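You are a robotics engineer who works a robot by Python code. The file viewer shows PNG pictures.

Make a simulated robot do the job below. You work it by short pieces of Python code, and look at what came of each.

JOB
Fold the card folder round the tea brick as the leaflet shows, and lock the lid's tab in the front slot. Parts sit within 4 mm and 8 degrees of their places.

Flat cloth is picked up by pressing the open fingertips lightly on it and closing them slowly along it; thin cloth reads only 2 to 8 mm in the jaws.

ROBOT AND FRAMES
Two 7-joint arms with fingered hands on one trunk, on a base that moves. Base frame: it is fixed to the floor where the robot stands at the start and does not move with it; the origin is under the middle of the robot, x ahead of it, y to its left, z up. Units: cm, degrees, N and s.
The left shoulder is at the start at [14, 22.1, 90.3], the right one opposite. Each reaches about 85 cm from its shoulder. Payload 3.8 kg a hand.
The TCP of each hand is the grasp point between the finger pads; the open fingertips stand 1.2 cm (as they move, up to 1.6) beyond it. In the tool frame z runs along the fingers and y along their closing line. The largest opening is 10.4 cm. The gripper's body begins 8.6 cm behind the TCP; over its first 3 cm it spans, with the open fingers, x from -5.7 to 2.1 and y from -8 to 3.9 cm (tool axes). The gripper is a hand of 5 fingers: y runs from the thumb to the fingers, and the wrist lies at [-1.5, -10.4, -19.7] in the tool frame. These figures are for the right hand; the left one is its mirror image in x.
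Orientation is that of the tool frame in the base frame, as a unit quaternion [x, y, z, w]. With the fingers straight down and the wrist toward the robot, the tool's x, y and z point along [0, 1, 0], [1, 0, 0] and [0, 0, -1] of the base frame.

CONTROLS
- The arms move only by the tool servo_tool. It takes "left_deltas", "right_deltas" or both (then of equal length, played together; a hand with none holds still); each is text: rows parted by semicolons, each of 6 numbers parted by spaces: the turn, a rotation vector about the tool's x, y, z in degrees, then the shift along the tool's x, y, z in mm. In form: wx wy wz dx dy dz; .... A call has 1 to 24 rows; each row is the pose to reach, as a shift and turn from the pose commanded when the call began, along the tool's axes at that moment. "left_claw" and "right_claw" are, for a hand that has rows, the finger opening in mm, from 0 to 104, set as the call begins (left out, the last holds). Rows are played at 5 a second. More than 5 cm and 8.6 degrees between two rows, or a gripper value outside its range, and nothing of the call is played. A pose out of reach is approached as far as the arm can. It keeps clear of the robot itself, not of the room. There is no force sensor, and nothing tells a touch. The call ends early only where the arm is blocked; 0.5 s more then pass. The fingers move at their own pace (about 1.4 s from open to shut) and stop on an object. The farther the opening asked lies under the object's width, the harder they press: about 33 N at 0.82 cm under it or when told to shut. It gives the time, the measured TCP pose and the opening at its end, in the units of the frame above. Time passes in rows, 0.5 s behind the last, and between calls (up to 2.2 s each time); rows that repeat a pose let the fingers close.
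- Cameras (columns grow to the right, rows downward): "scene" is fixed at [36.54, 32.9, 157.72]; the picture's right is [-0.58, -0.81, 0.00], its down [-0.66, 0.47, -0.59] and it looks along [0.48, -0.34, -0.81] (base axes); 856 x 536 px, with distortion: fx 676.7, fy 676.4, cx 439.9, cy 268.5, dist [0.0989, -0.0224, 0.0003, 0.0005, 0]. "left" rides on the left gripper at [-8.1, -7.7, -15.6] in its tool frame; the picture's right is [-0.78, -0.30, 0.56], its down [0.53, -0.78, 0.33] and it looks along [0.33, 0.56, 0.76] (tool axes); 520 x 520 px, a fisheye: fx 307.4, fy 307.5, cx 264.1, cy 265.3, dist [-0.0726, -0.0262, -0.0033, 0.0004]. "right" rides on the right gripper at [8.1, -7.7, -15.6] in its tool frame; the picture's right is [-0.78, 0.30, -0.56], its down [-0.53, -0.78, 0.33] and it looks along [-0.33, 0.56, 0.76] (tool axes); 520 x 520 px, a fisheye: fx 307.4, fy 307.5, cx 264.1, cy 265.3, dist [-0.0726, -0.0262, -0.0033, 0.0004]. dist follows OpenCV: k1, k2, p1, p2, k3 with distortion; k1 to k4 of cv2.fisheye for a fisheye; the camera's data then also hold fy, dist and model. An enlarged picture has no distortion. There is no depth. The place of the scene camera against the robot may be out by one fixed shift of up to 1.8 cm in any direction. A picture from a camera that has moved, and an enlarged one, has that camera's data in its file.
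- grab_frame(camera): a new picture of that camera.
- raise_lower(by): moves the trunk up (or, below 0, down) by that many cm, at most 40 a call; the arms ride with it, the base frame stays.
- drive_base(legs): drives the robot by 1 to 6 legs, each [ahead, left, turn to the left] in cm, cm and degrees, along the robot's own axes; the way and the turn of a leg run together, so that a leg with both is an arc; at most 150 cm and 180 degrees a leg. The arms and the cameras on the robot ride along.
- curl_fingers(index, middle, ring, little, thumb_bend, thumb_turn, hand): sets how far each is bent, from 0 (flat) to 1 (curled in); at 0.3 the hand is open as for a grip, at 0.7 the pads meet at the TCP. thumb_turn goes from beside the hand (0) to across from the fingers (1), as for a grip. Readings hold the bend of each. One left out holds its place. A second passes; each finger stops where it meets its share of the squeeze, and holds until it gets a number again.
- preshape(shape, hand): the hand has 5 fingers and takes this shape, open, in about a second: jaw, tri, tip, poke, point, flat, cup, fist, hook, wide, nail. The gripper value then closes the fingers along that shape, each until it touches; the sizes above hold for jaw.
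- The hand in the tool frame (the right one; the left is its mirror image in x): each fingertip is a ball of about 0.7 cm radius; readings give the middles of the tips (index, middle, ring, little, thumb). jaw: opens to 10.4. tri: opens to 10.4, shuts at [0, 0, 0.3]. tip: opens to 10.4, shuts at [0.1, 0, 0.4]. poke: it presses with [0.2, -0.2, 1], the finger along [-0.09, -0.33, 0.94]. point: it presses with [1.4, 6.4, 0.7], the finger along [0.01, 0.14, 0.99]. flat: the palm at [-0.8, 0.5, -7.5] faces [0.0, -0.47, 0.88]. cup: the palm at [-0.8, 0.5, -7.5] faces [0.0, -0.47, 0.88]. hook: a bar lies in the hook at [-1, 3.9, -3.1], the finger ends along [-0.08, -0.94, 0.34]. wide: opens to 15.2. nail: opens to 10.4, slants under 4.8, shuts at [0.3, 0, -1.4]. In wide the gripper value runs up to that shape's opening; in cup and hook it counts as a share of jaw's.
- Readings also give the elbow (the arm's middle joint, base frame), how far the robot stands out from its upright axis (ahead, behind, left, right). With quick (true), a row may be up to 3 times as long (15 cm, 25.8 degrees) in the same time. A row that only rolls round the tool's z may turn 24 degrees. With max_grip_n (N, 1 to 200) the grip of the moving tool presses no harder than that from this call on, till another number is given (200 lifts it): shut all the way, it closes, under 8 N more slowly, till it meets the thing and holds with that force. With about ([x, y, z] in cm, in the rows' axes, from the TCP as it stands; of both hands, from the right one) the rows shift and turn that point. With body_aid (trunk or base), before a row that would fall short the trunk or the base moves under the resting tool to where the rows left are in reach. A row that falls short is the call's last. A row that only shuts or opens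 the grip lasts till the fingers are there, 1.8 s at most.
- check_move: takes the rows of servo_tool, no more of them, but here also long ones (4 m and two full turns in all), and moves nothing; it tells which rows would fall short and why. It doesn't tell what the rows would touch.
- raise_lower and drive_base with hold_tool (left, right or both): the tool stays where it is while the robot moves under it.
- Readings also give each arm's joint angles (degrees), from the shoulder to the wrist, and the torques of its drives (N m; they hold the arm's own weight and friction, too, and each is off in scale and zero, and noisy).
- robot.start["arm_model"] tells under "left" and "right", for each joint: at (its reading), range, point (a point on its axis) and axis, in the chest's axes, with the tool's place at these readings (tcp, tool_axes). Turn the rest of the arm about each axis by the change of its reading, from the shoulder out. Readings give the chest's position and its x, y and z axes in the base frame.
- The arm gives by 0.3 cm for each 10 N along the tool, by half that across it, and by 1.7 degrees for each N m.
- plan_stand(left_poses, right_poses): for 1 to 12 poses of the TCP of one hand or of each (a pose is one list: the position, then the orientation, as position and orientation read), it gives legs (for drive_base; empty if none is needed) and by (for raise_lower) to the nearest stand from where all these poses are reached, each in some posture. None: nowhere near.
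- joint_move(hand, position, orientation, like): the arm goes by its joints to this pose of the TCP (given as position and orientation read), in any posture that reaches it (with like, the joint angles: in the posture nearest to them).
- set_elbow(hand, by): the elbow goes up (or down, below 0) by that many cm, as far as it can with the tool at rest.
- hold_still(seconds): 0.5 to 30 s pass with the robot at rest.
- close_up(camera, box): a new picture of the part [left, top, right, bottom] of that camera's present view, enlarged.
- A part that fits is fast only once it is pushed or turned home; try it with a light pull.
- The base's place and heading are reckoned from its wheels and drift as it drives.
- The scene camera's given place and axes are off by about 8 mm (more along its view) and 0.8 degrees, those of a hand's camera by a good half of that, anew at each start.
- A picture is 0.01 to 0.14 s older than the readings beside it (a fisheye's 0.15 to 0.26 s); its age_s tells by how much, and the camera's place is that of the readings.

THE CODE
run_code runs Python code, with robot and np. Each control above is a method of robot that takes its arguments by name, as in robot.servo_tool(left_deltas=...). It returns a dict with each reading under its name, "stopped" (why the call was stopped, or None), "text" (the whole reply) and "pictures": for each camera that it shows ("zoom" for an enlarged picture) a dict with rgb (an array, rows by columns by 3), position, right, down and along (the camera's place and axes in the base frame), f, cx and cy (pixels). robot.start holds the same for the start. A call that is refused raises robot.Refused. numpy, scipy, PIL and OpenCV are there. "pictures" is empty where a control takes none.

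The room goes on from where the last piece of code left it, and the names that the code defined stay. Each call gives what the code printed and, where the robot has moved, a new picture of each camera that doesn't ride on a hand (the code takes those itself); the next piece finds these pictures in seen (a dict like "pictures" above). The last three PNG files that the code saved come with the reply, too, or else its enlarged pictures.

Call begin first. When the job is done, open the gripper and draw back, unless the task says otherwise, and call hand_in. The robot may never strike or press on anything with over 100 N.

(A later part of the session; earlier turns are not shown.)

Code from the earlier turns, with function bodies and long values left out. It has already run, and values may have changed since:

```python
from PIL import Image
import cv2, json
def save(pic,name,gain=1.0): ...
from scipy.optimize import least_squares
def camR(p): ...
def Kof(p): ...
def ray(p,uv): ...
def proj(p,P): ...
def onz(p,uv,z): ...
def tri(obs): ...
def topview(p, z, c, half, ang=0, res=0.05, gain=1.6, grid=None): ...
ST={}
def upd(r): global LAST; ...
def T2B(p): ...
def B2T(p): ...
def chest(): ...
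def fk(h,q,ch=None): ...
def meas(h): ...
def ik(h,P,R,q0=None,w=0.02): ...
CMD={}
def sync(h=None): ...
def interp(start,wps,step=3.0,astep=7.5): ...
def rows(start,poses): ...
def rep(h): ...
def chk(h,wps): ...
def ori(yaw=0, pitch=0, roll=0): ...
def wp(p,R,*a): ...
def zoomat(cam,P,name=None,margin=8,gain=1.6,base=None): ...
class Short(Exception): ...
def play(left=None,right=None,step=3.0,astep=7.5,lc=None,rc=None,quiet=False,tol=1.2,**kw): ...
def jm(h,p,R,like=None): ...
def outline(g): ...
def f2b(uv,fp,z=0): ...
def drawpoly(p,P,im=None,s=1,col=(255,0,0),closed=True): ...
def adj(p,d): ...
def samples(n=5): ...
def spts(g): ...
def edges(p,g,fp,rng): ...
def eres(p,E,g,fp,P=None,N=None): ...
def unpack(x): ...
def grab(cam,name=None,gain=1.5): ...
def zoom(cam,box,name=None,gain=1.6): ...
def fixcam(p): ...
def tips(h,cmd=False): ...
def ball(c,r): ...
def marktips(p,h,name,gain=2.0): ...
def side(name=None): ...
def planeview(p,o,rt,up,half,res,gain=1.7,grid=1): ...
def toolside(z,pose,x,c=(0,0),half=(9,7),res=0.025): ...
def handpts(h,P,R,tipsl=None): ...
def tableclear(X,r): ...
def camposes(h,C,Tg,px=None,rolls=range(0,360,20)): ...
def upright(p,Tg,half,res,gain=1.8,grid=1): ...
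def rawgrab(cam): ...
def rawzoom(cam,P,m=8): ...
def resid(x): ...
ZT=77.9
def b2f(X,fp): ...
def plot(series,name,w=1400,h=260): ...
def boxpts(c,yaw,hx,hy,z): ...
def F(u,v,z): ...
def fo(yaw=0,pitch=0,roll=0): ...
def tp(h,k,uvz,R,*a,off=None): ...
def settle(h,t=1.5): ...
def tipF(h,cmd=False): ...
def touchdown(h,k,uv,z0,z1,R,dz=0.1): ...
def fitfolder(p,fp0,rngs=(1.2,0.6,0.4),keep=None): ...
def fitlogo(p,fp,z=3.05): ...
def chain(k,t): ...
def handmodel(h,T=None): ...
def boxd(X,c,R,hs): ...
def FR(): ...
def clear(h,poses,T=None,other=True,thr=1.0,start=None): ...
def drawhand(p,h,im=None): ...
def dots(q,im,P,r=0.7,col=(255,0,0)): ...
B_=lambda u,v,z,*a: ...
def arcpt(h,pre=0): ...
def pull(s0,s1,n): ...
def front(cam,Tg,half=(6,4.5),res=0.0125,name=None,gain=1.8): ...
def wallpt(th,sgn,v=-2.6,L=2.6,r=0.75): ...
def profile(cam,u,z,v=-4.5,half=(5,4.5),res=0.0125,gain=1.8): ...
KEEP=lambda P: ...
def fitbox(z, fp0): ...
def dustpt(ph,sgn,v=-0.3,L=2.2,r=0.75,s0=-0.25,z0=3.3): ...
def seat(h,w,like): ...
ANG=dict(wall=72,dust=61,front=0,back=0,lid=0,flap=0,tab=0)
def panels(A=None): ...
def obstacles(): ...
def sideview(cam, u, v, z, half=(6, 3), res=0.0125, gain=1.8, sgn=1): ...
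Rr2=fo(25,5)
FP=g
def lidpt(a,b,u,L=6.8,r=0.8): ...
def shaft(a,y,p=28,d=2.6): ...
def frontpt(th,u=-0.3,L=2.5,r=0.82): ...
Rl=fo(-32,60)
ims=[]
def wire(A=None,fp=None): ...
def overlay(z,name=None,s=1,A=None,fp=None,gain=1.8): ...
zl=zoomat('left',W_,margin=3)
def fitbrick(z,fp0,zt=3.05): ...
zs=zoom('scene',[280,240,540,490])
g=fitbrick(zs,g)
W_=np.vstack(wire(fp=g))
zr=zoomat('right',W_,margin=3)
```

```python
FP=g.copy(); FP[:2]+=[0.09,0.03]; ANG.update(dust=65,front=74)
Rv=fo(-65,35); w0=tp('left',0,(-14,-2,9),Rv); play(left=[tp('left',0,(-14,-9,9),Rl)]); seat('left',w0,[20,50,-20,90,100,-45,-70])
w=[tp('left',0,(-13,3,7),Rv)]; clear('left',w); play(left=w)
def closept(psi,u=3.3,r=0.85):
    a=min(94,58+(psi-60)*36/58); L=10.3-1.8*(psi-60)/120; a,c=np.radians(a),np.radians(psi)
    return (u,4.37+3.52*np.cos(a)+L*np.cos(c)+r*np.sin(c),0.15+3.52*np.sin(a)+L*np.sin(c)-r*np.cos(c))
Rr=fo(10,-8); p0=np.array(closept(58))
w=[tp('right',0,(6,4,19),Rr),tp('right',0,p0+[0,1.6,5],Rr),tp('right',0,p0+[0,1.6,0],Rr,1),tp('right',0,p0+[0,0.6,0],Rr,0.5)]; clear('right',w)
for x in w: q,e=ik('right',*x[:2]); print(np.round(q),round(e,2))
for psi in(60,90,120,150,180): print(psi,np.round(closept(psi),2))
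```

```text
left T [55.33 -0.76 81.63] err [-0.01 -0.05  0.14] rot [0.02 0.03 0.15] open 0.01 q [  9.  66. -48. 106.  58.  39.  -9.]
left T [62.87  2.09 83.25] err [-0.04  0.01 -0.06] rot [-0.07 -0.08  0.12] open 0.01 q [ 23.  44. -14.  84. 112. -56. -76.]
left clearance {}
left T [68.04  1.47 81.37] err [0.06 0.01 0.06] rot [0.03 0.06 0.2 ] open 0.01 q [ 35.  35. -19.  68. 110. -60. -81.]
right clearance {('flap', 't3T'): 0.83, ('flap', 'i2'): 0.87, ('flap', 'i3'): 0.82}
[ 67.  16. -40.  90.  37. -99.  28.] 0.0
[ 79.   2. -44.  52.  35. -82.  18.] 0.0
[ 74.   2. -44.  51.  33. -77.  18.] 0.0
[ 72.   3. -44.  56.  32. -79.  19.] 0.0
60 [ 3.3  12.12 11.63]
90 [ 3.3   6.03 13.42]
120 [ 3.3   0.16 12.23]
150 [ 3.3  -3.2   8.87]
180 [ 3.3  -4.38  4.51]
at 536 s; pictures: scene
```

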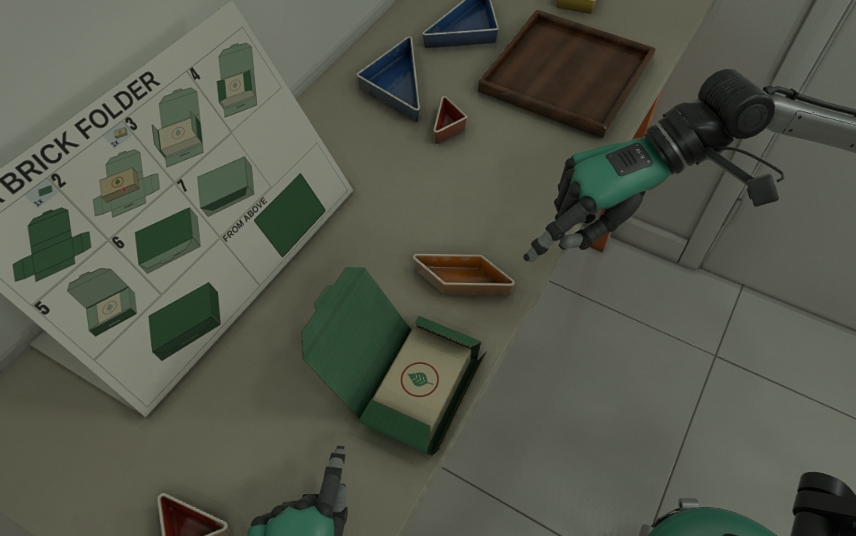

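```python
Rr=fo(22,-6)
w=[tp('right',0,(6,4,19),Rr),tp('right',0,p0+[0,1.6,5],Rr),tp('right',0,p0+[0,1.6,0],Rr,1),tp('right',0,p0+[0,0.6,0],Rr,0.5)]; clear('right',w); play(right=w)
ims=[]
for rng in(np.arange(60,121,4),np.arange(124,153,4)):
    play(right=[tp('right',0,closept(p),Rr,0.8) for p in rng]); upd(robot.hold_still(seconds=0.5)); ims.append(sideview('left',-6.79,0,7,half=(9,8),res=0.025,sgn=-1))
Image.fromarray(np.hstack(ims)).save('a.png'); zoomat('scene',ball(F(0,0,5),11),'b.png');
```

```text
right clearance {('flap', 't3T'): 0.76, ('flap', 'i2'): 0.79, ('flap', 'i3'): 0.75}
right T [ 75.61 -23.35  89.94] err [ 0.08 -0.18 -0.08] rot [-0.03 -0.08  0.05] open 0.0 q [ 73.   7. -45.  56.  42. -74.   6.]
right T [ 62.49 -24.17  90.88] err [-0.14 -0.03  0.04] rot [-0.03 -0.08  0.05] open 0.0 q [ 57.  23. -45.  99.  40. -88.  23.]
right T [ 59.11 -24.3   87.15] err [-0.01  0.1  -0.06] rot [-0.03 -0.24  0.05] open 0.0 q [ 50.  27. -47. 107.  37. -86.  26.]
at 550 s; pictures: scene, a.png, b.png
```

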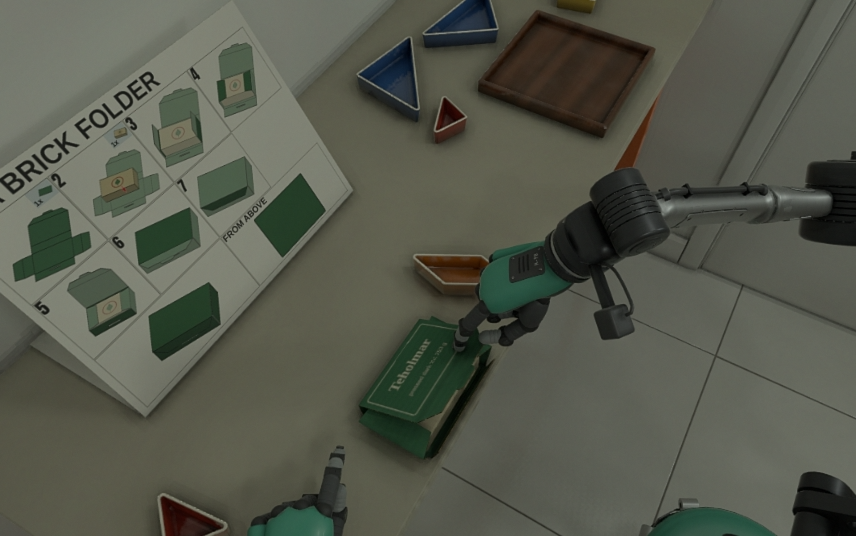

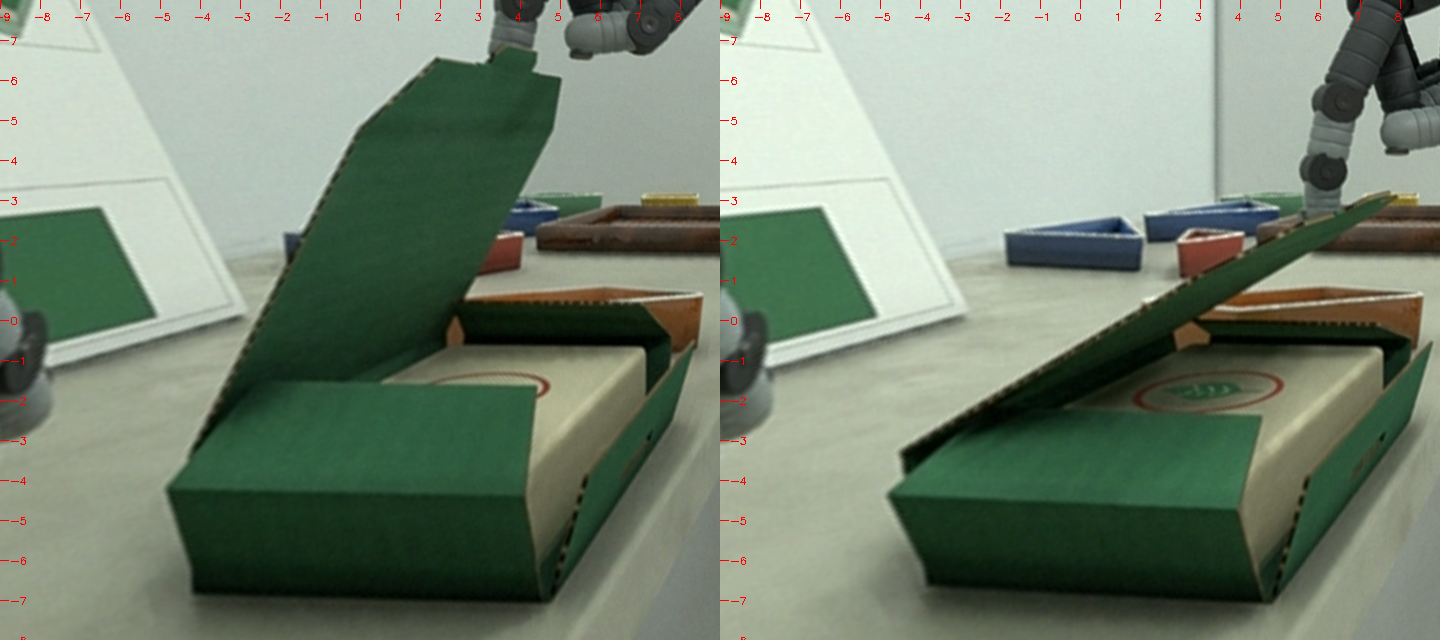

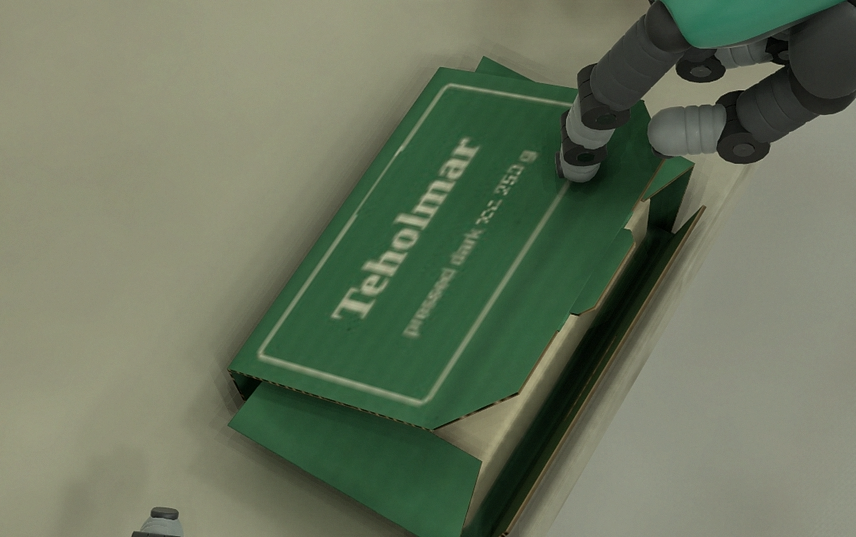

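```python
ims=[]
for rng in(np.arange(154,169,2),np.arange(170,181,2)):
    play(right=[tp('right',0,closept(p),Rr,0.8) for p in rng]); upd(robot.hold_still(seconds=0.5)); ims.append(sideview('left',-6.79,-1,3,half=(8,4),res=0.014,sgn=-1))
Image.fromarray(np.vstack(ims)).save('a.png'); zoomat('scene',ball(F(0,0,3),10),'b.png'); zoomat('right',ball(F(0,-3,3),9),'c.png'); print(ST['right_joint torques'])
```

```text
right T [ 58.31 -24.6   84.83] err [ 0.02 -0.13 -0.08] rot [-0.03 -0.08  0.05] open 9.59 q [ 47.  28. -48. 108.  36. -83.  27.]
right T [ 58.21 -24.44  83.34] err [0.11 0.04 0.21] rot [ 0.21 -0.32 -0.07] open 0.0 q [ 46.  28. -48. 107.  34. -81.  26.]
[10.32, -0.52, 5.82, 3.62, -0.24, -0.01, -0.06]
at 554 s; pictures: scene, a.png, b.png, c.png
```

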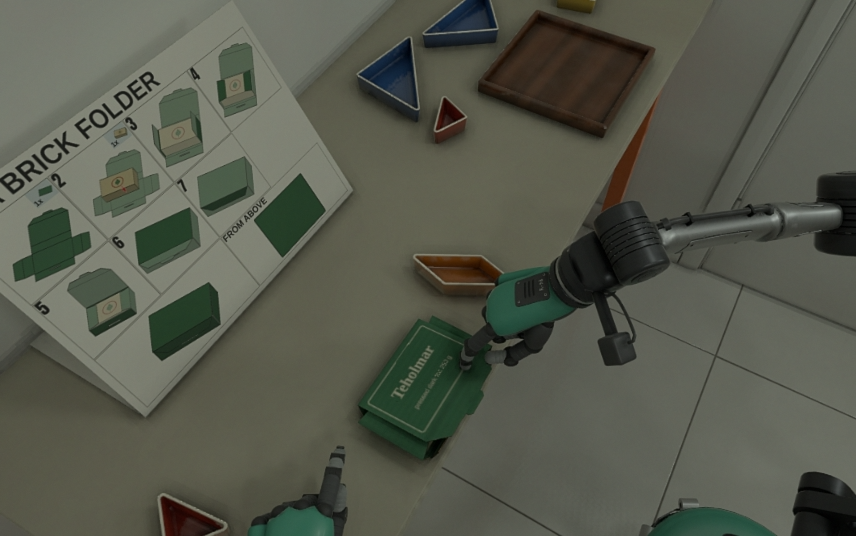

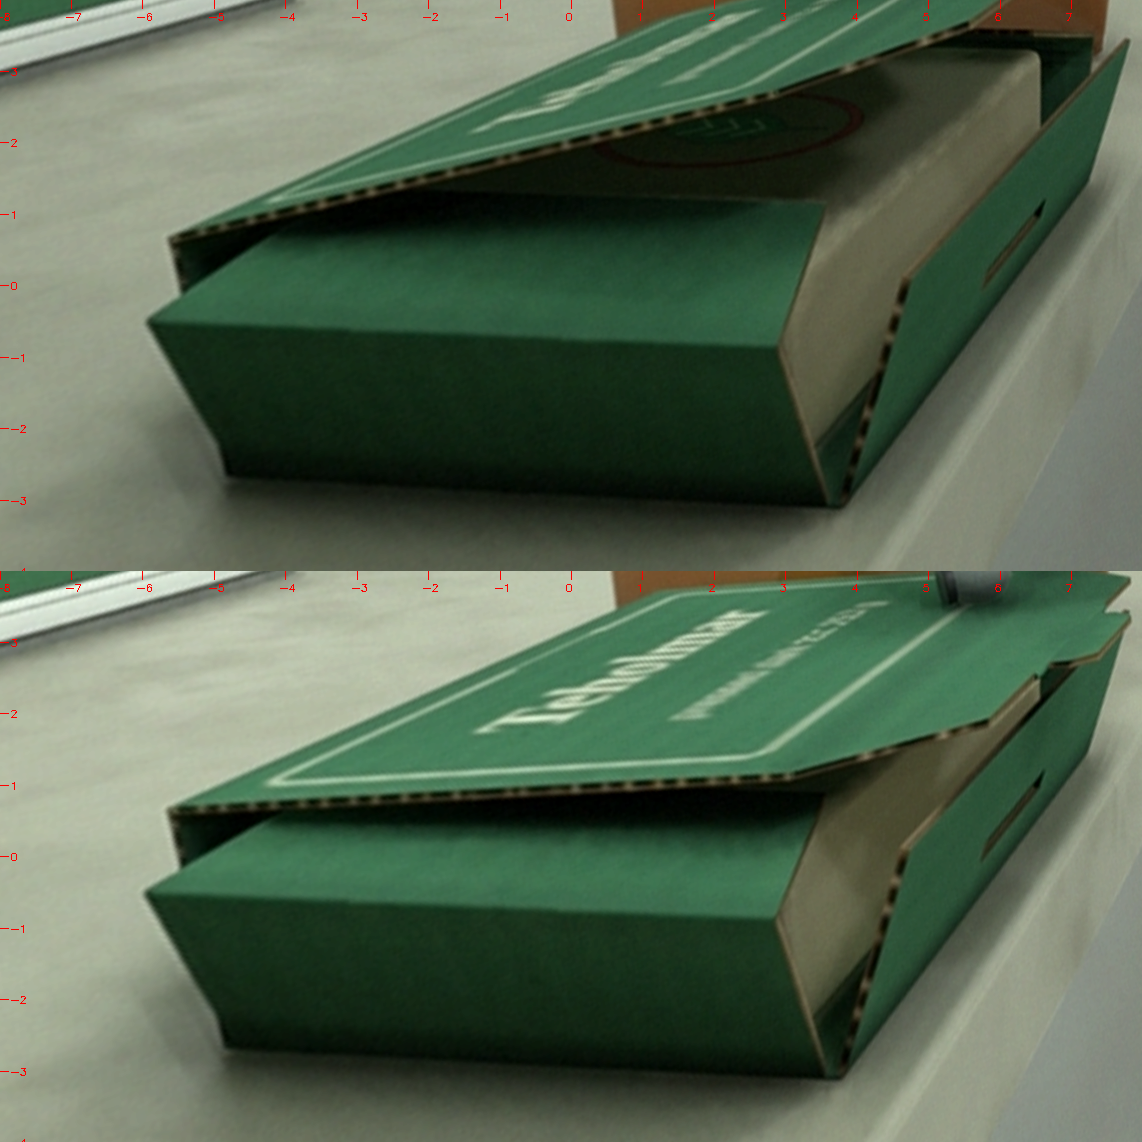

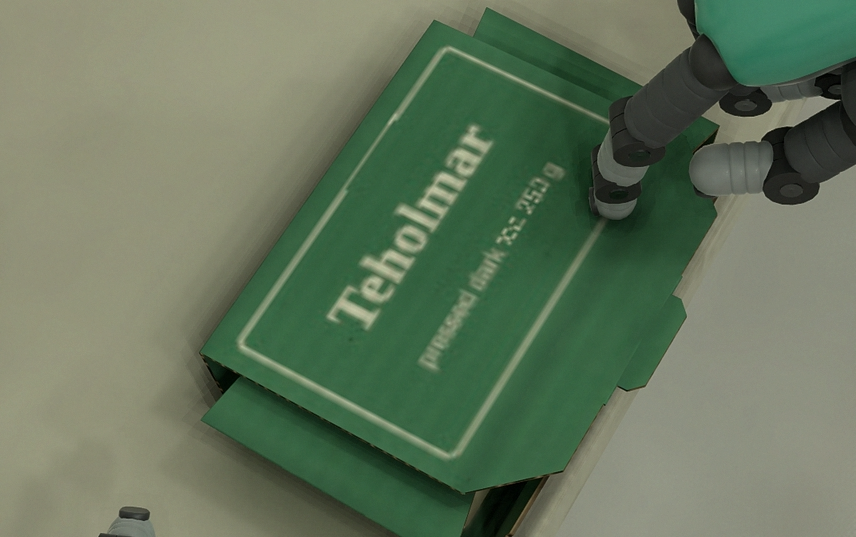

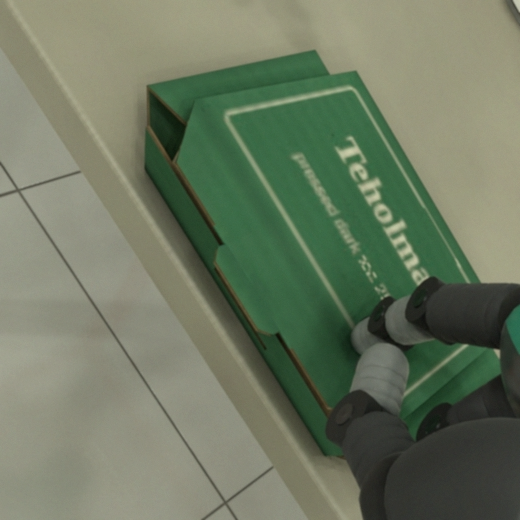

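```python
play(right=[tp('right',0,closept(p),Rr,0.8) for p in np.arange(176,112,-4)]+[tp('right',0,(6,0,19),Rr),wp((58,-36,92),fo(50,20))]); upd(robot.hold_still(seconds=1))
ANG.update(back=64,lid=64,dust=85,wall=70)
zs=zoom('scene',[300,260,520,480]); overlay(zs,'a.png',1.3); Image.fromarray(sideview('left',-6.79,0,7,half=(9,8),res=0.02,sgn=-1)).save('b.png')
W_=np.vstack(wire()); zr=zoomat('right',W_,margin=3); overlay(zr,'c.png',1.6);
```

```text
right T [ 57.98 -36.03  92.04] err [-0.02 -0.03  0.04] rot [-0.21  0.05  0.05] open 0.01 q [ 24.  50. -15. 115.  80. -58. -27.]
at 561 s; pictures: scene, a.png, b.png, c.png
```

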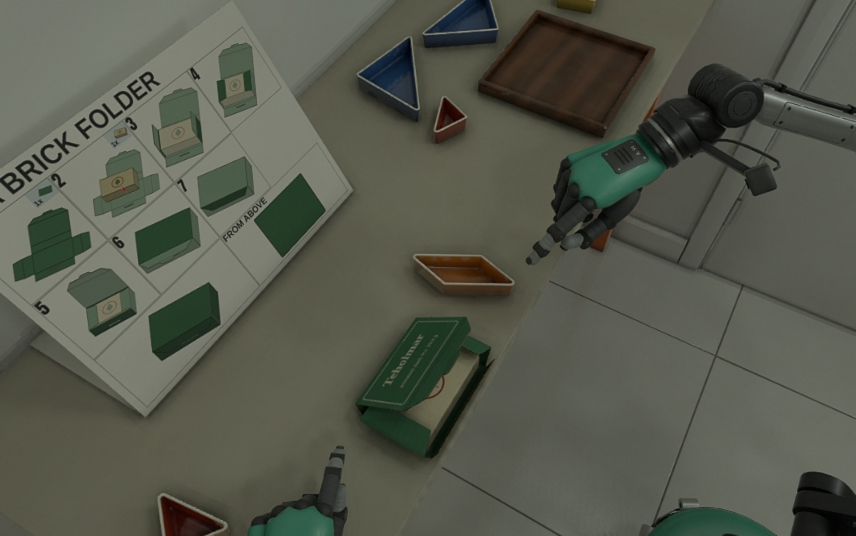

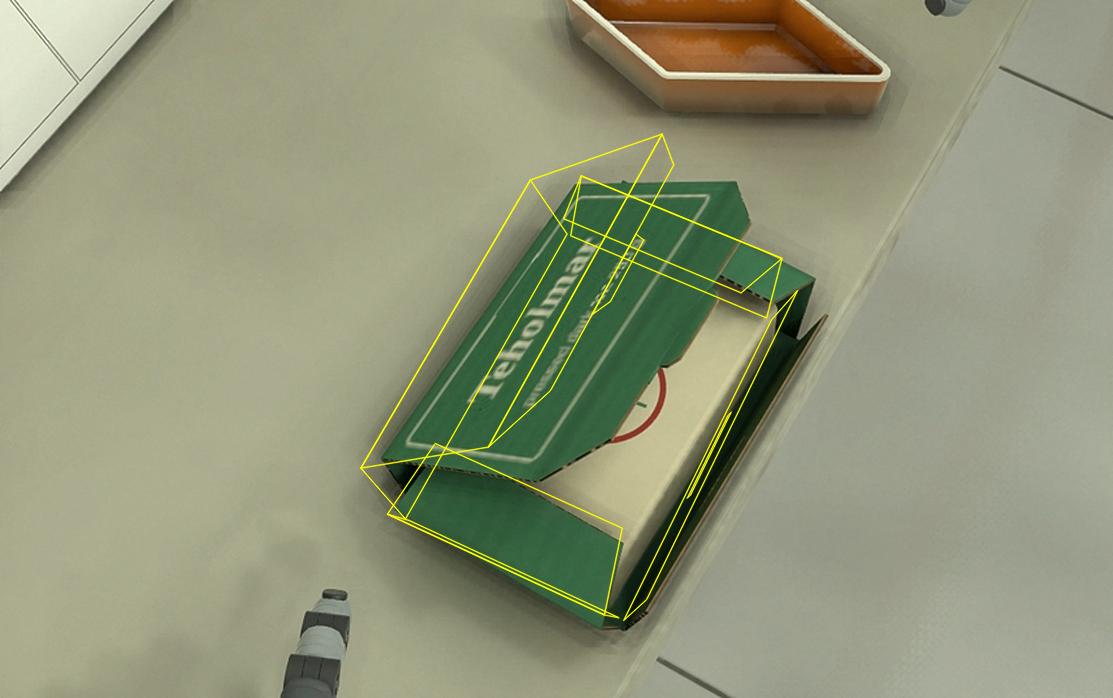

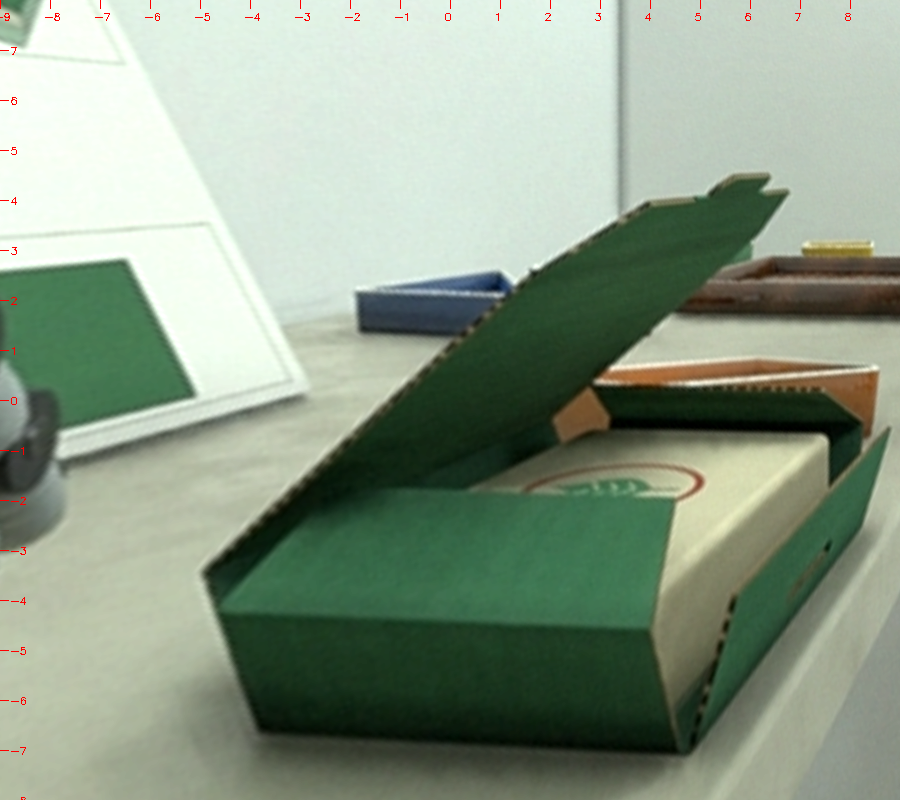

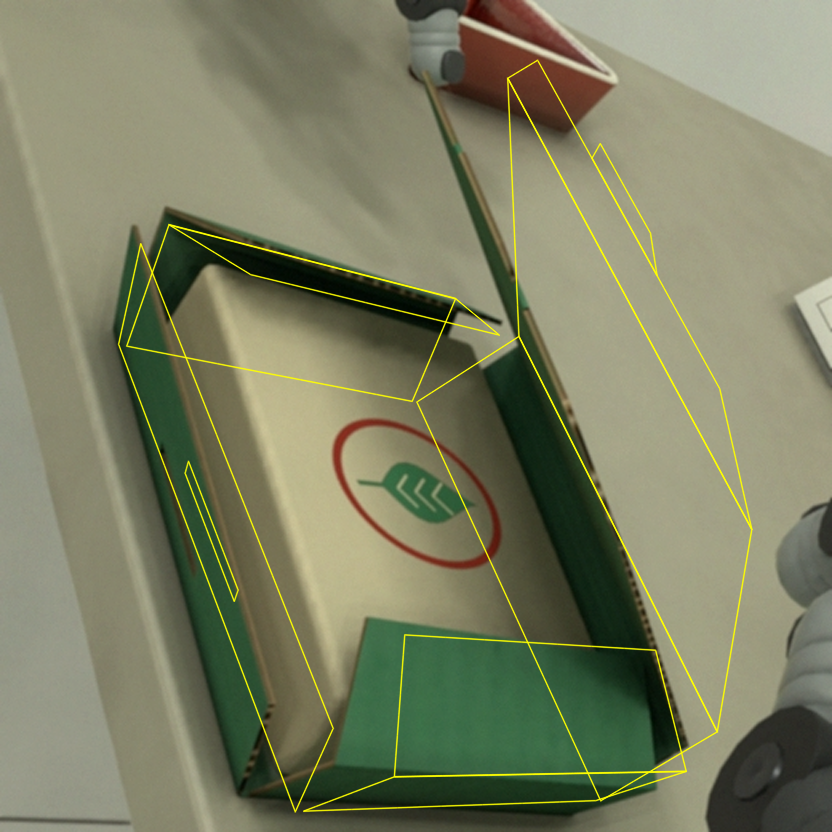

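```python
IDX={'wL':0,'dL':1,'wR':2,'dR':3,'front':4,'slot':5,'back':6,'lid':7,'flap':8,'tab':9}
# corner order: walls: 0 bottom front,1 top front,2 top back,3 bottom back; dust: 1 tip front,2 tip back; front/back/lid/flap/tab: 0 root L,1 end L,2 end R,3 root R
def fitwire(obs,free,fp0=None,A0=None,verbose=True):
    fp0=FP if fp0 is None else fp0; A0=dict(ANG if A0 is None else A0)
    for s in 'LR':
        A0.setdefault('wall'+s,A0['wall']); A0.setdefault('dust'+s,A0['dust'])
    def un(x):
        A=dict(A0); A.update(zip(free,x[3:])); return np.r_[x[:3],ZT],A
    def f(x):
        fp,A=un(x); Wp=wire(A,fp); out=[]
        for p,s,L in obs:
            for (nm,k),uv in L:
                X=Wp[IDX[nm]][k]; d=ray(p,(np.array(uv)+.5)/s-.5)[0]; e=(X-p['position']); out.append(e-d*(e@d))
        return np.r_[np.concatenate(out),0.002*(x-x0)]
    x0=np.r_[fp0[:3],[A0[k] for k in free]]; s=least_squares(f,x0,loss='soft_l1',f_scale=0.1); fp,A=un(s.x)
    if verbose: print('T',B2T([fp[0],fp[1],0])[:2],round(fp[2]-24.1,1),{k:round(A[k],1) for k in free},'res',np.round(np.linalg.norm(s.fun[:-len(x0)].reshape(-1,3),axis=1),2))
    return fp,A
obs=[(zs,1.3,[(('lid',0),(383,460)),(('lid',1),(540,481)),(('flap',1),(612,440)),(('lid',2),(737,182)),(('flap',2),(750,222)),(('lid',3),(577,183)),(('wR',1),(815,279)),(('dR',1),(770,299)),(('front',2),(827,316)),(('front',1),(646,611)),(('dL',1),(622,545)),(('wL',1),(603,629))]),
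(zr,1.6,[(('front',1),(135,226)),(('front',2),(272,705)),(('front',3),(240,795)),(('wL',1),(166,208)),(('wL',2),(455,298)),(('dL',2),(501,322)),(('dR',1),(367,617)),(('wR',1),(335,768)),(('wR',2),(653,761)),(('lid',0),(519,342))])]
FP,ANG=fitwire(obs,['wallL','wallR','dustL','dustR','front','back','lid','flap'])
overlay(zs,'a.png',1.3); overlay(zr,'b.png',1.6); fitlogo(zr,FP)
```

```text
T [ 66.44 -17.  ] -0.6 {'wallL': np.float64(67.0), 'wallR': np.float64(70.2), 'dustL': np.float64(78.0), 'dustR': np.float64(74.0), 'front': np.float64(74.5), 'back': np.float64(71.5), 'lid': np.float64(67.5), 'flap': np.float64(-1.2)} res [0.02 0.09 0.02 0.04 0.04 0.07 0.14 0.02 0.18 0.04 0.08 0.12 0.14 0.08 0.13 0.18 0.23 0.09 0.02 0.18 0.56 0.19]
logo [-0.42  0.49  2.21] 7355
at 561 s; pictures: a.png, b.png
```

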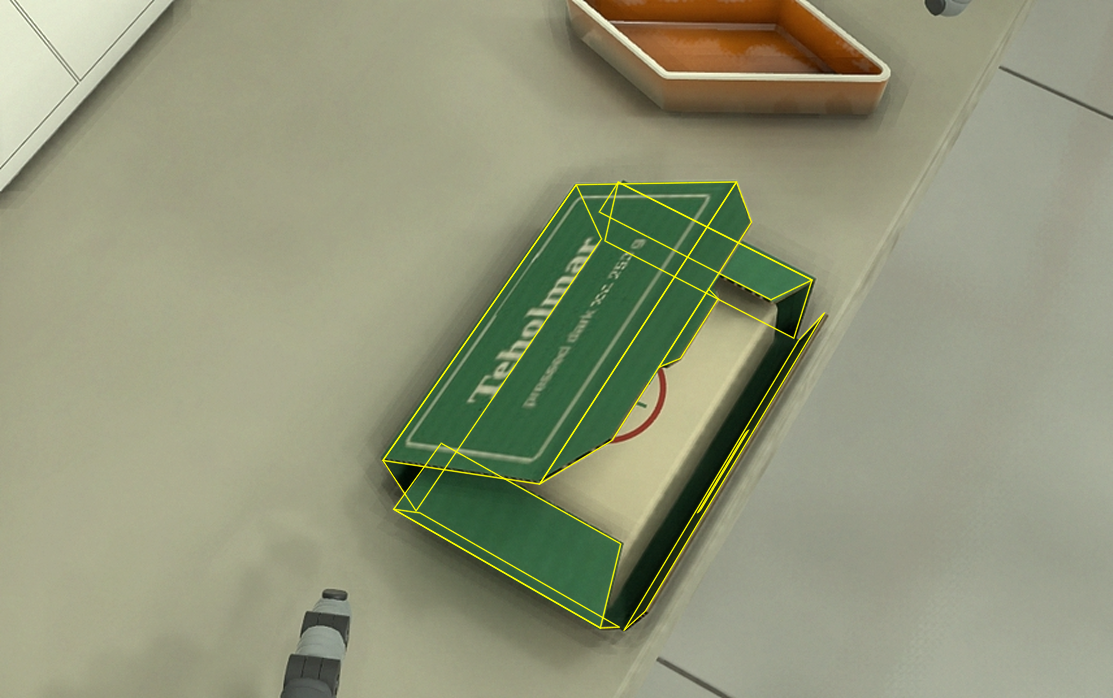

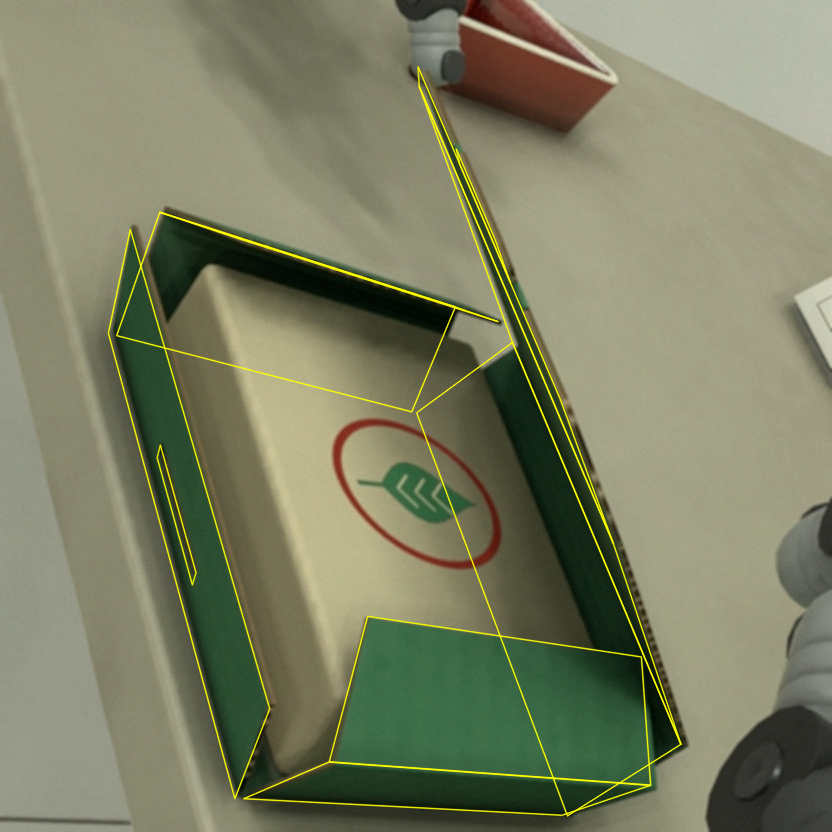

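```python
print(fitlogo(zs,FP))
def chainpts(A=None):
    A=A or ANG; p=np.array([4.37,0.12]); a=0; out={}
    for nm,L in(('back',3.52),('lid',9.28),('flap',2.21),('tab',0.8)):
        a+=np.radians(A[nm]); d=np.array([np.cos(a),np.sin(a)]); out[nm]=(p.copy(),d,np.array([-d[1],d[0]])); p=p+L*d
    return out   # root, direction, inner normal in (v,z)
def V3(vz,u=0): return FR()@np.array([u,vz[0],vz[1]])
upd(robot.preshape(shape='tip',hand='right')); play(right=[CMD['right']]*6,rc=32,quiet=True); settle('right',2)
C=chainpts(); root,d,n=C['flap']
def pinchpose(root,d,n,dist,u,tilt):
    y=-V3(n); z=-V3(d)*np.cos(np.radians(tilt))-FR()[:,0]*np.sin(np.radians(tilt)); R=np.c_[np.cross(y,z),y,z]
    c=root+d*dist-n*0.07; return F(u,*c)-R@np.array([0.1,0,0.4]),R
Pp,Rp=pinchpose(root,d,n,1.4,3.6,25); pre=(Pp-Rp[:,2]*5,Rp)
clear('right',[pre,(Pp,Rp)],thr=1.5); q,e=ik('right',Pp,Rp); print(np.round(q),e,B2T(fk('right',q)[2][3]),B2T(fk('right',q)[2][5]))
Rb=fo(-65,37); rt,dt,nt=C['tab']
def tabpt(tau,L=0.68,r=0.83,rt=None,d=None,n=None,u=-0.2):
    t=np.radians(tau); a=L*np.cos(t)+r*np.sin(t); b=L*np.sin(t)-r*np.cos(t)+0.18*np.sin(np.pi*min(max(tau,0),150)/150); c=rt+d*a+n*b; return (u,*c)
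wb=[tp('left',0,tabpt(t,rt=rt,d=d,n=n),Rb) for t in range(0,136,15)]
st=tp('left',0,(-1,*(rt+d*0.7-n*2.2)),Rb)
clear('left',[st]+wb,other=(Pp,Rp),start=tp('left',0,(-8,-5,15),Rb),thr=1.2); q,e=ik('left',*st[:2]); print(np.round(q),e)
```

```text
logo [-0.01  0.13  2.21] 1969
[-0.01  0.13  2.21]
right [ 0.04  2.3   0.44 -0.93 -0.36 -4.72 -2.5  -0.71 -5.51 -3.69 -0.8  -6.19  0.05 -2.43  0.27]
right clearance {('flap', 't3T'): 1.49, ('flap', 'm2'): 1.37}
[ -1. -17. -10. 111.  27. -23. -28.] 0.0019844657659291234 [ 11.37 -32.77  87.26] [ 43.78 -30.33  92.54]
left clearance {('flap', 'i3T'): 0.24, ('tab', 'i3'): -0.29, ('tab', 'i3T'): -0.52, ('flap', 'i3'): 0.17, ('flap', 'm1'): -0.23, ('flap', 'm2'): 0.41, ('tab', 'i2'): -0.28, ('flap', 'r1'): 0.45, ('flap', 'r2'): 1.04, ('flap', 'i2'): 0.5, ('lid', 'r1'): 1.15}
[ 32.  35. -25.  91. 102. -51. -63.] 0.0007344075807964289
at 567 s; pictures: scene
```

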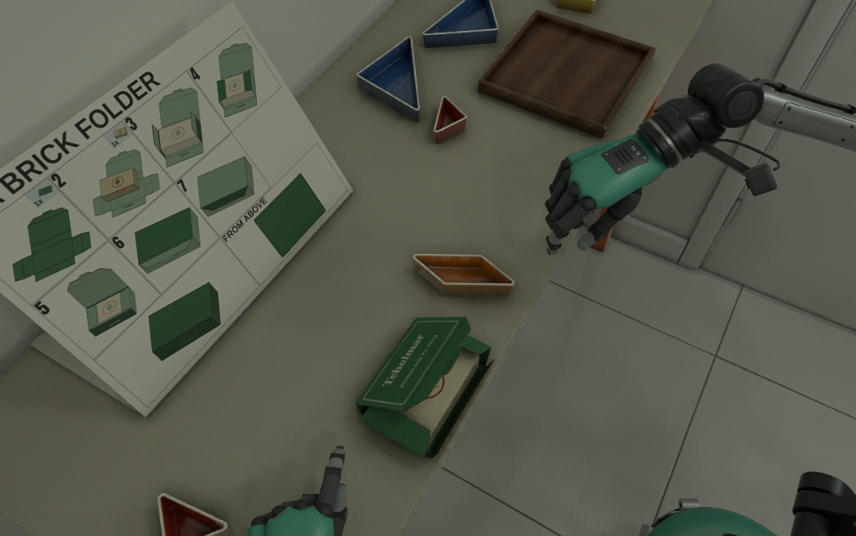

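```python
def mind(h,poses,names,skip=(),other=None):
    X0,r,lab=handmodel(h); ob=obstacles(); keep=np.array([not any(l.startswith(s) for s in skip) for l in lab]); m=9; mo=9
    if other is not None: o='left' if h=='right' else 'right'; Xo,ro,_=handmodel(o); Xo=other[0]+Xo@other[1].T
    for P,R,*_ in poses:
        X=P+X0@R.T
        for nme in names: m=min(m,(boxd(X,*ob[nme])-r)[keep].min())
        if other is not None: mo=min(mo,(np.linalg.norm(X[:,None]-Xo[None],axis=2)-r[:,None]-ro[None]).min())
    return round(m,2),round(mo,2)
for yaw in(-65,-50,-40):
    for pitch in(20,30,40):
        R=fo(yaw,pitch); wb=[tp('left',0,tabpt(t,rt=rt,d=d,n=n),R) for t in range(0,136,15)]
        print(yaw,pitch,mind('left',wb,['flap','lid','table'],skip=('i3',),other=(Pp,Rp)),np.round(ik('left',*wb[0][:2])[0]))
for like in([20,50,-40,110,60,30,-30],[20,50,-40,110,-90,-30,110],[10,20,-10,110,80,-30,-70]):
    q,e=ik('right',Pp,Rp,like); print(np.round(q),round(e,2),B2T(fk('right',q)[2][3]))
```

```text
-65 20 (np.float64(0.49), np.float64(2.72)) [ 39.  37. -30.  97.  82. -60. -41.]
-65 30 (np.float64(-0.05), np.float64(2.71)) [ 33.  37. -28.  95.  93. -52. -53.]
-65 40 (np.float64(-0.15), np.float64(2.7)) [ 28.  34. -24.  91. 104. -49. -68.]
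-50 20 (np.float64(0.58), np.float64(2.74)) [ 26.  30. -20. 110.  58. -61. -22.]
-50 30 (np.float64(0.64), np.float64(2.73)) [ 19.  28. -16. 109.  64. -50. -33.]
-50 40 (np.float64(0.7), np.float64(2.72)) [ 15.  31. -18. 106.  80. -37. -48.]
-40 20 (np.float64(0.63), np.float64(2.75)) [ 18.  19. -14. 117.  39. -66. -15.]
-40 30 (np.float64(0.73), np.float64(2.74)) [ 10.  13.  -9. 117.  44. -55. -28.]
-40 40 (np.float64(0.83), np.float64(2.74)) [  5.  12.  -7. 114.  56. -43. -42.]
[ 37.  38. -62. 111. 137.  42. -77.] 0.0 [ 25.96 -57.96  94.31]
[ 30.  35. -54. 111. -42. -38.  96.] 0.0 [ 24.   -56.65  92.3 ]
[ -2. -22.  -7. 111.  32. -26. -38.] 0.0 [ 11.14 -30.38  88.17]
at 567 s; pictures: none, as the robot has not moved
```

```python
Rb=fo(-50,25)
play(left=[tp('left',0,(-12,-4,14),Rb)])
far=(Pp-Rp[:,2]*9+FR()[:,0]*4,Rp); seat('right',far,[30,45,-54,115,-42,-38,96])
play(right=[pre,(Pp,Rp,1)]); upd(robot.hold_still(seconds=0.6)); print(ST['right_fingertips'])
def flapview(cam,u,c,half=(4,3),res=0.008): return sideview(cam,u,c[0],c[1],half=half,res=res,sgn=-1)
Image.fromarray(flapview('left',3.6,root+d*1.4)).save('a.png'); zoomat('scene',ball(F(2,*(root+d*1.4)),6),'b.png'); zoomat('right',ball(F(2,*(root+d*1.4)),5),'c.png');
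```

```text
left T [59.99  0.32 89.41] err [-0.1   0.    0.16] rot [ 0.23 -0.06  0.19] open 0.01 q [ 21.  60. -18. 109.  94. -42. -38.]
right T [ 57.61 -28.5   94.26] err [0.06 0.07 0.1 ] rot [-0.15 -0.04 -0.  ] open 3.36 q [ 25.  59. -50. 133. -37. -42. 102.]
right T [ 63.72 -20.76  88.57] err [ 0.05  0.08 -0.09] rot [-0.15 -0.04 -0.  ] open 3.36 q [ 32.  36. -57. 111. -42. -39.  98.]
[[0.04, 2.3, 0.44], [-0.93, -0.36, -4.72], [-2.5, -0.71, -5.51], [-3.72, -0.72, -6.04], [0.05, -2.43, 0.27]]
at 574 s; pictures: scene, a.png, b.png, c.png
```

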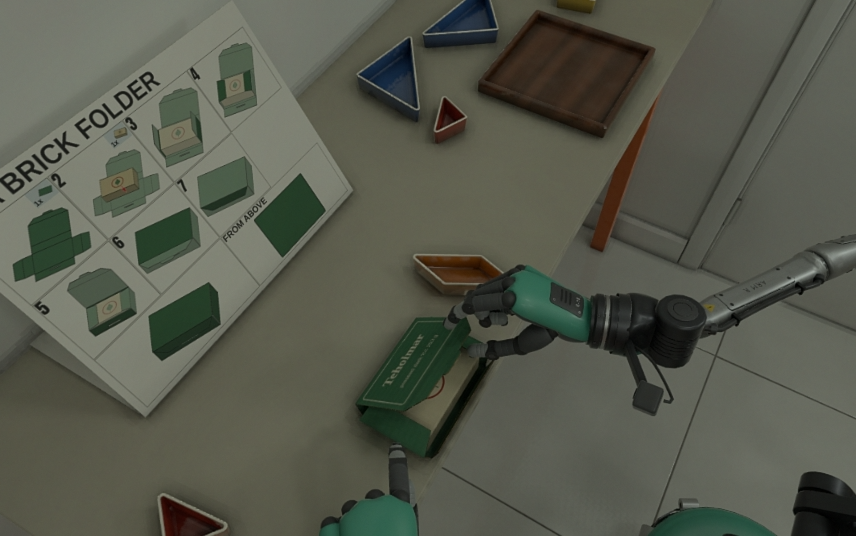

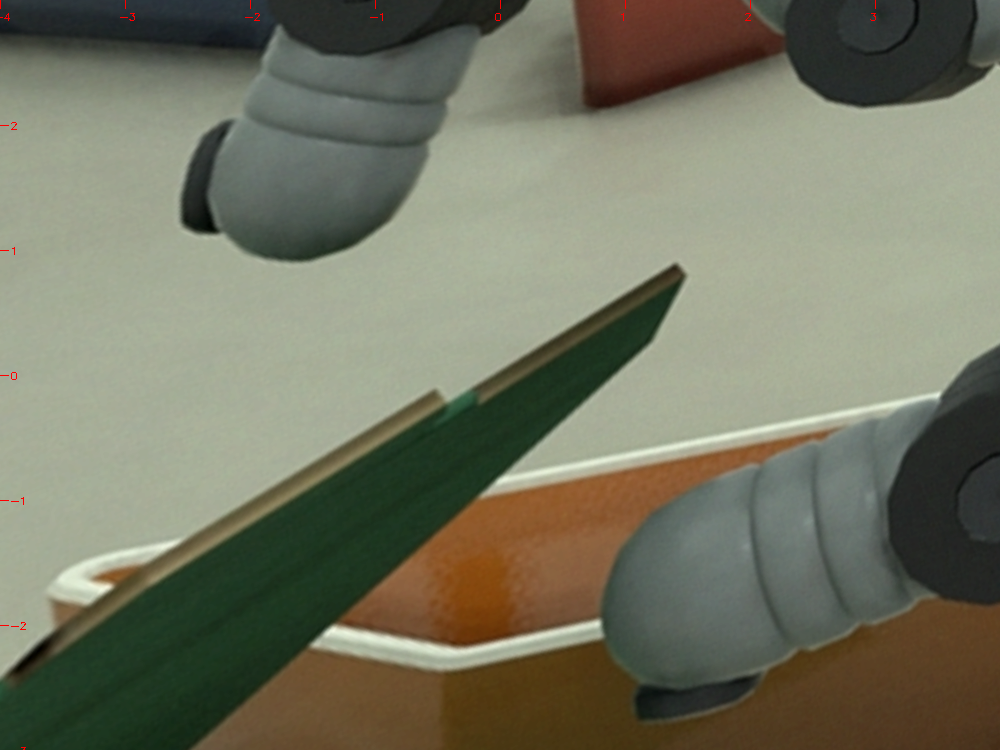

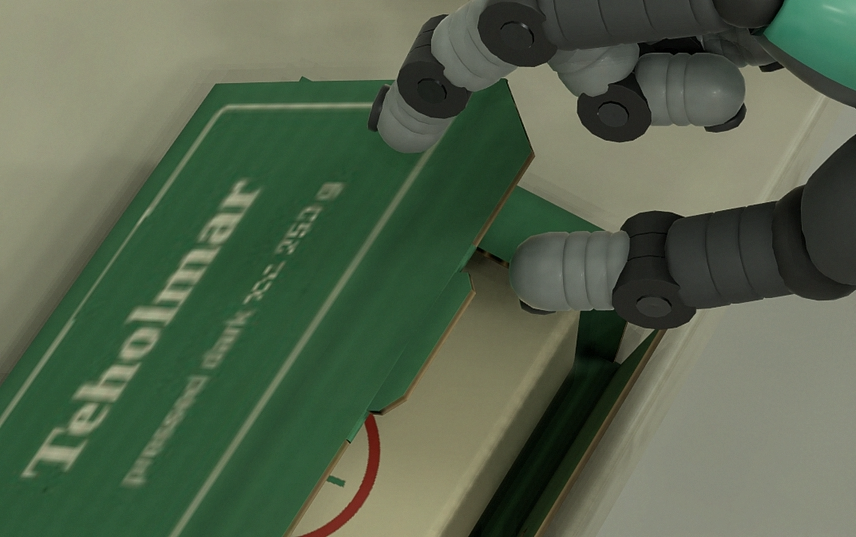

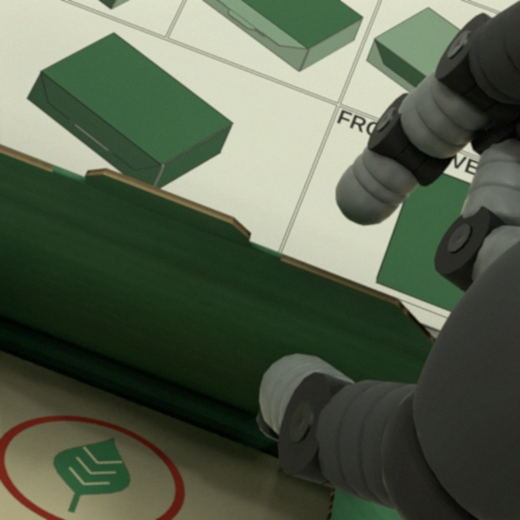

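```python
play(right=[(Pp-Rp[:,2]*0.1,Rp)]*8,rc=0,max_grip_n=12); upd(robot.hold_still(seconds=1.5)); print(ST['right_opening'],ST['right_fingertips'])
st=tp('left',0,(-0.2,*(rt+d*0.8-n*2.0)),Rb); w=[tp('left',0,(-4,*(rt+d*2-n*3.5)),Rb),st]; clear('left',w); play(left=w,step=1.5); upd(robot.hold_still(seconds=0.6))
def tabviews(name):
    a=flapview('left',-1.72,rt,half=(3,2.5),res=0.008); z=zoomat('scene',ball(F(0.5,*rt),4.2)); b=np.clip(z['rgb']*1.8,0,255).astype(np.uint8)
    z2=zoomat('right',ball(F(0.5,*rt),3.5)); c=np.clip(z2['rgb']*1.9,0,255).astype(np.uint8)
    H=520; Image.fromarray(np.hstack([cv2.resize(x,(int(x.shape[1]*H/x.shape[0]),H),interpolation=cv2.INTER_AREA) for x in(a,b[:,130:-130],c)])).save(name); return z,z2
tabviews('a.png'); grab('left','b.png');
```

```text
right T [ 63.6  -20.87  88.83] err [0.   0.01 0.1 ] rot [-0.07  0.02  0.05] open 0.0 q [ 32.  36. -57. 112. -42. -39.  98.]
0.0 [[0.29, 0.33, 0.43], [-0.89, -0.22, -5.89], [-2.46, -0.38, -6.58], [-3.75, -0.56, -7.02], [0.12, -0.68, 0.22]]
left clearance {}
left T [ 61.68 -11.6   88.44] err [ 0.1  -0.1   0.13] rot [0.11 0.01 0.06] open 0.01 q [ 33.  44. -33. 110.  67. -43. -18.]
at 581 s; pictures: scene, a.png, b.png
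```

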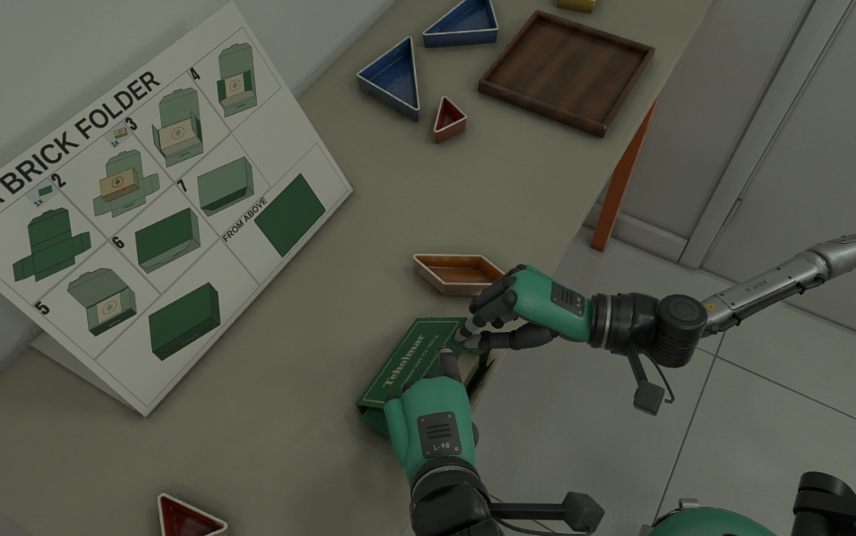

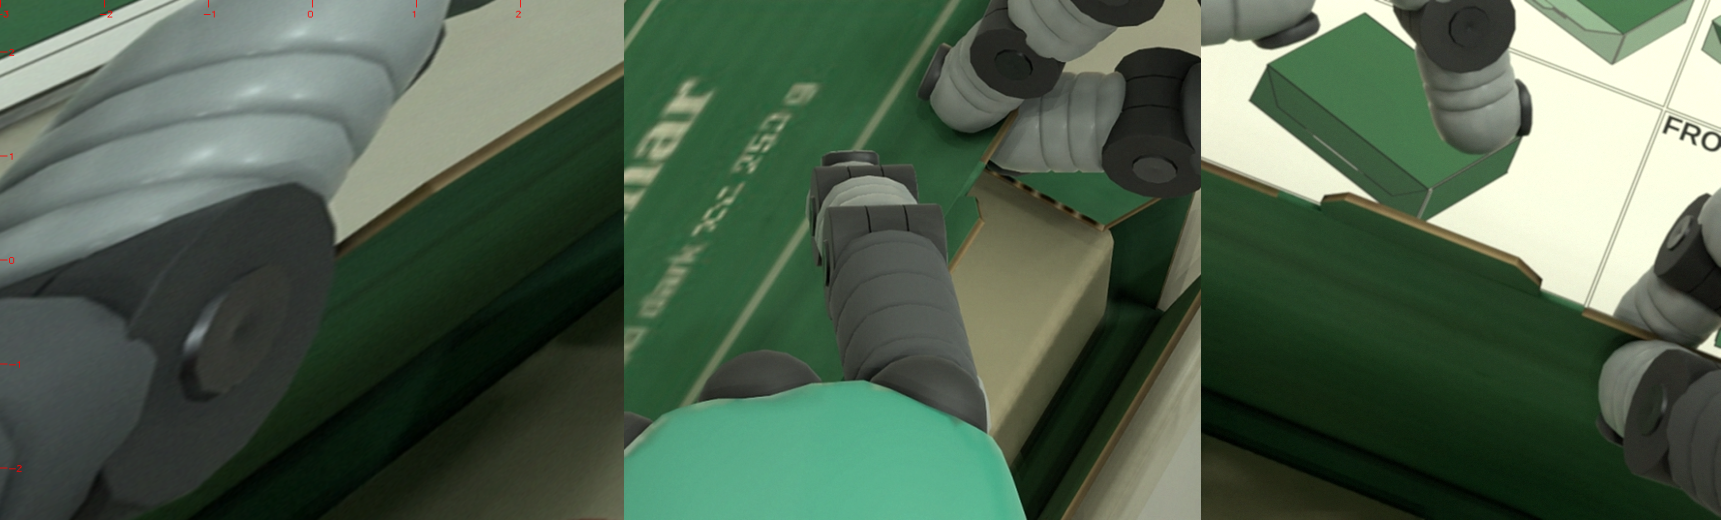

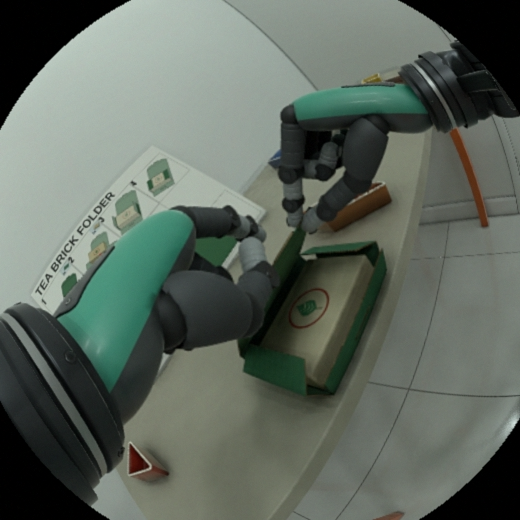

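```python
z1=zoomat('scene',ball(F(1,*rt),3.2)); z2=zoomat('right',ball(F(0.7,*rt)+[0,0,0.6],3.2))
for z,nm,s in((z1,'a.png',1.3),(z2,'b.png',1.7)):
    im=overlay(z,None,s); q=dict(z); 
    t=tips('left',True)[0]; uv=(proj(z,t)[0]+.5)*s-.5; cv2.circle(im,tuple(np.round(uv).astype(int)),int(0.68*s*z['f']/((t-z['position'])@z['along'])),(255,0,0),1,cv2.LINE_AA); Image.fromarray(im).save(nm)
```

```text
at 581 s; pictures: a.png, b.png
```

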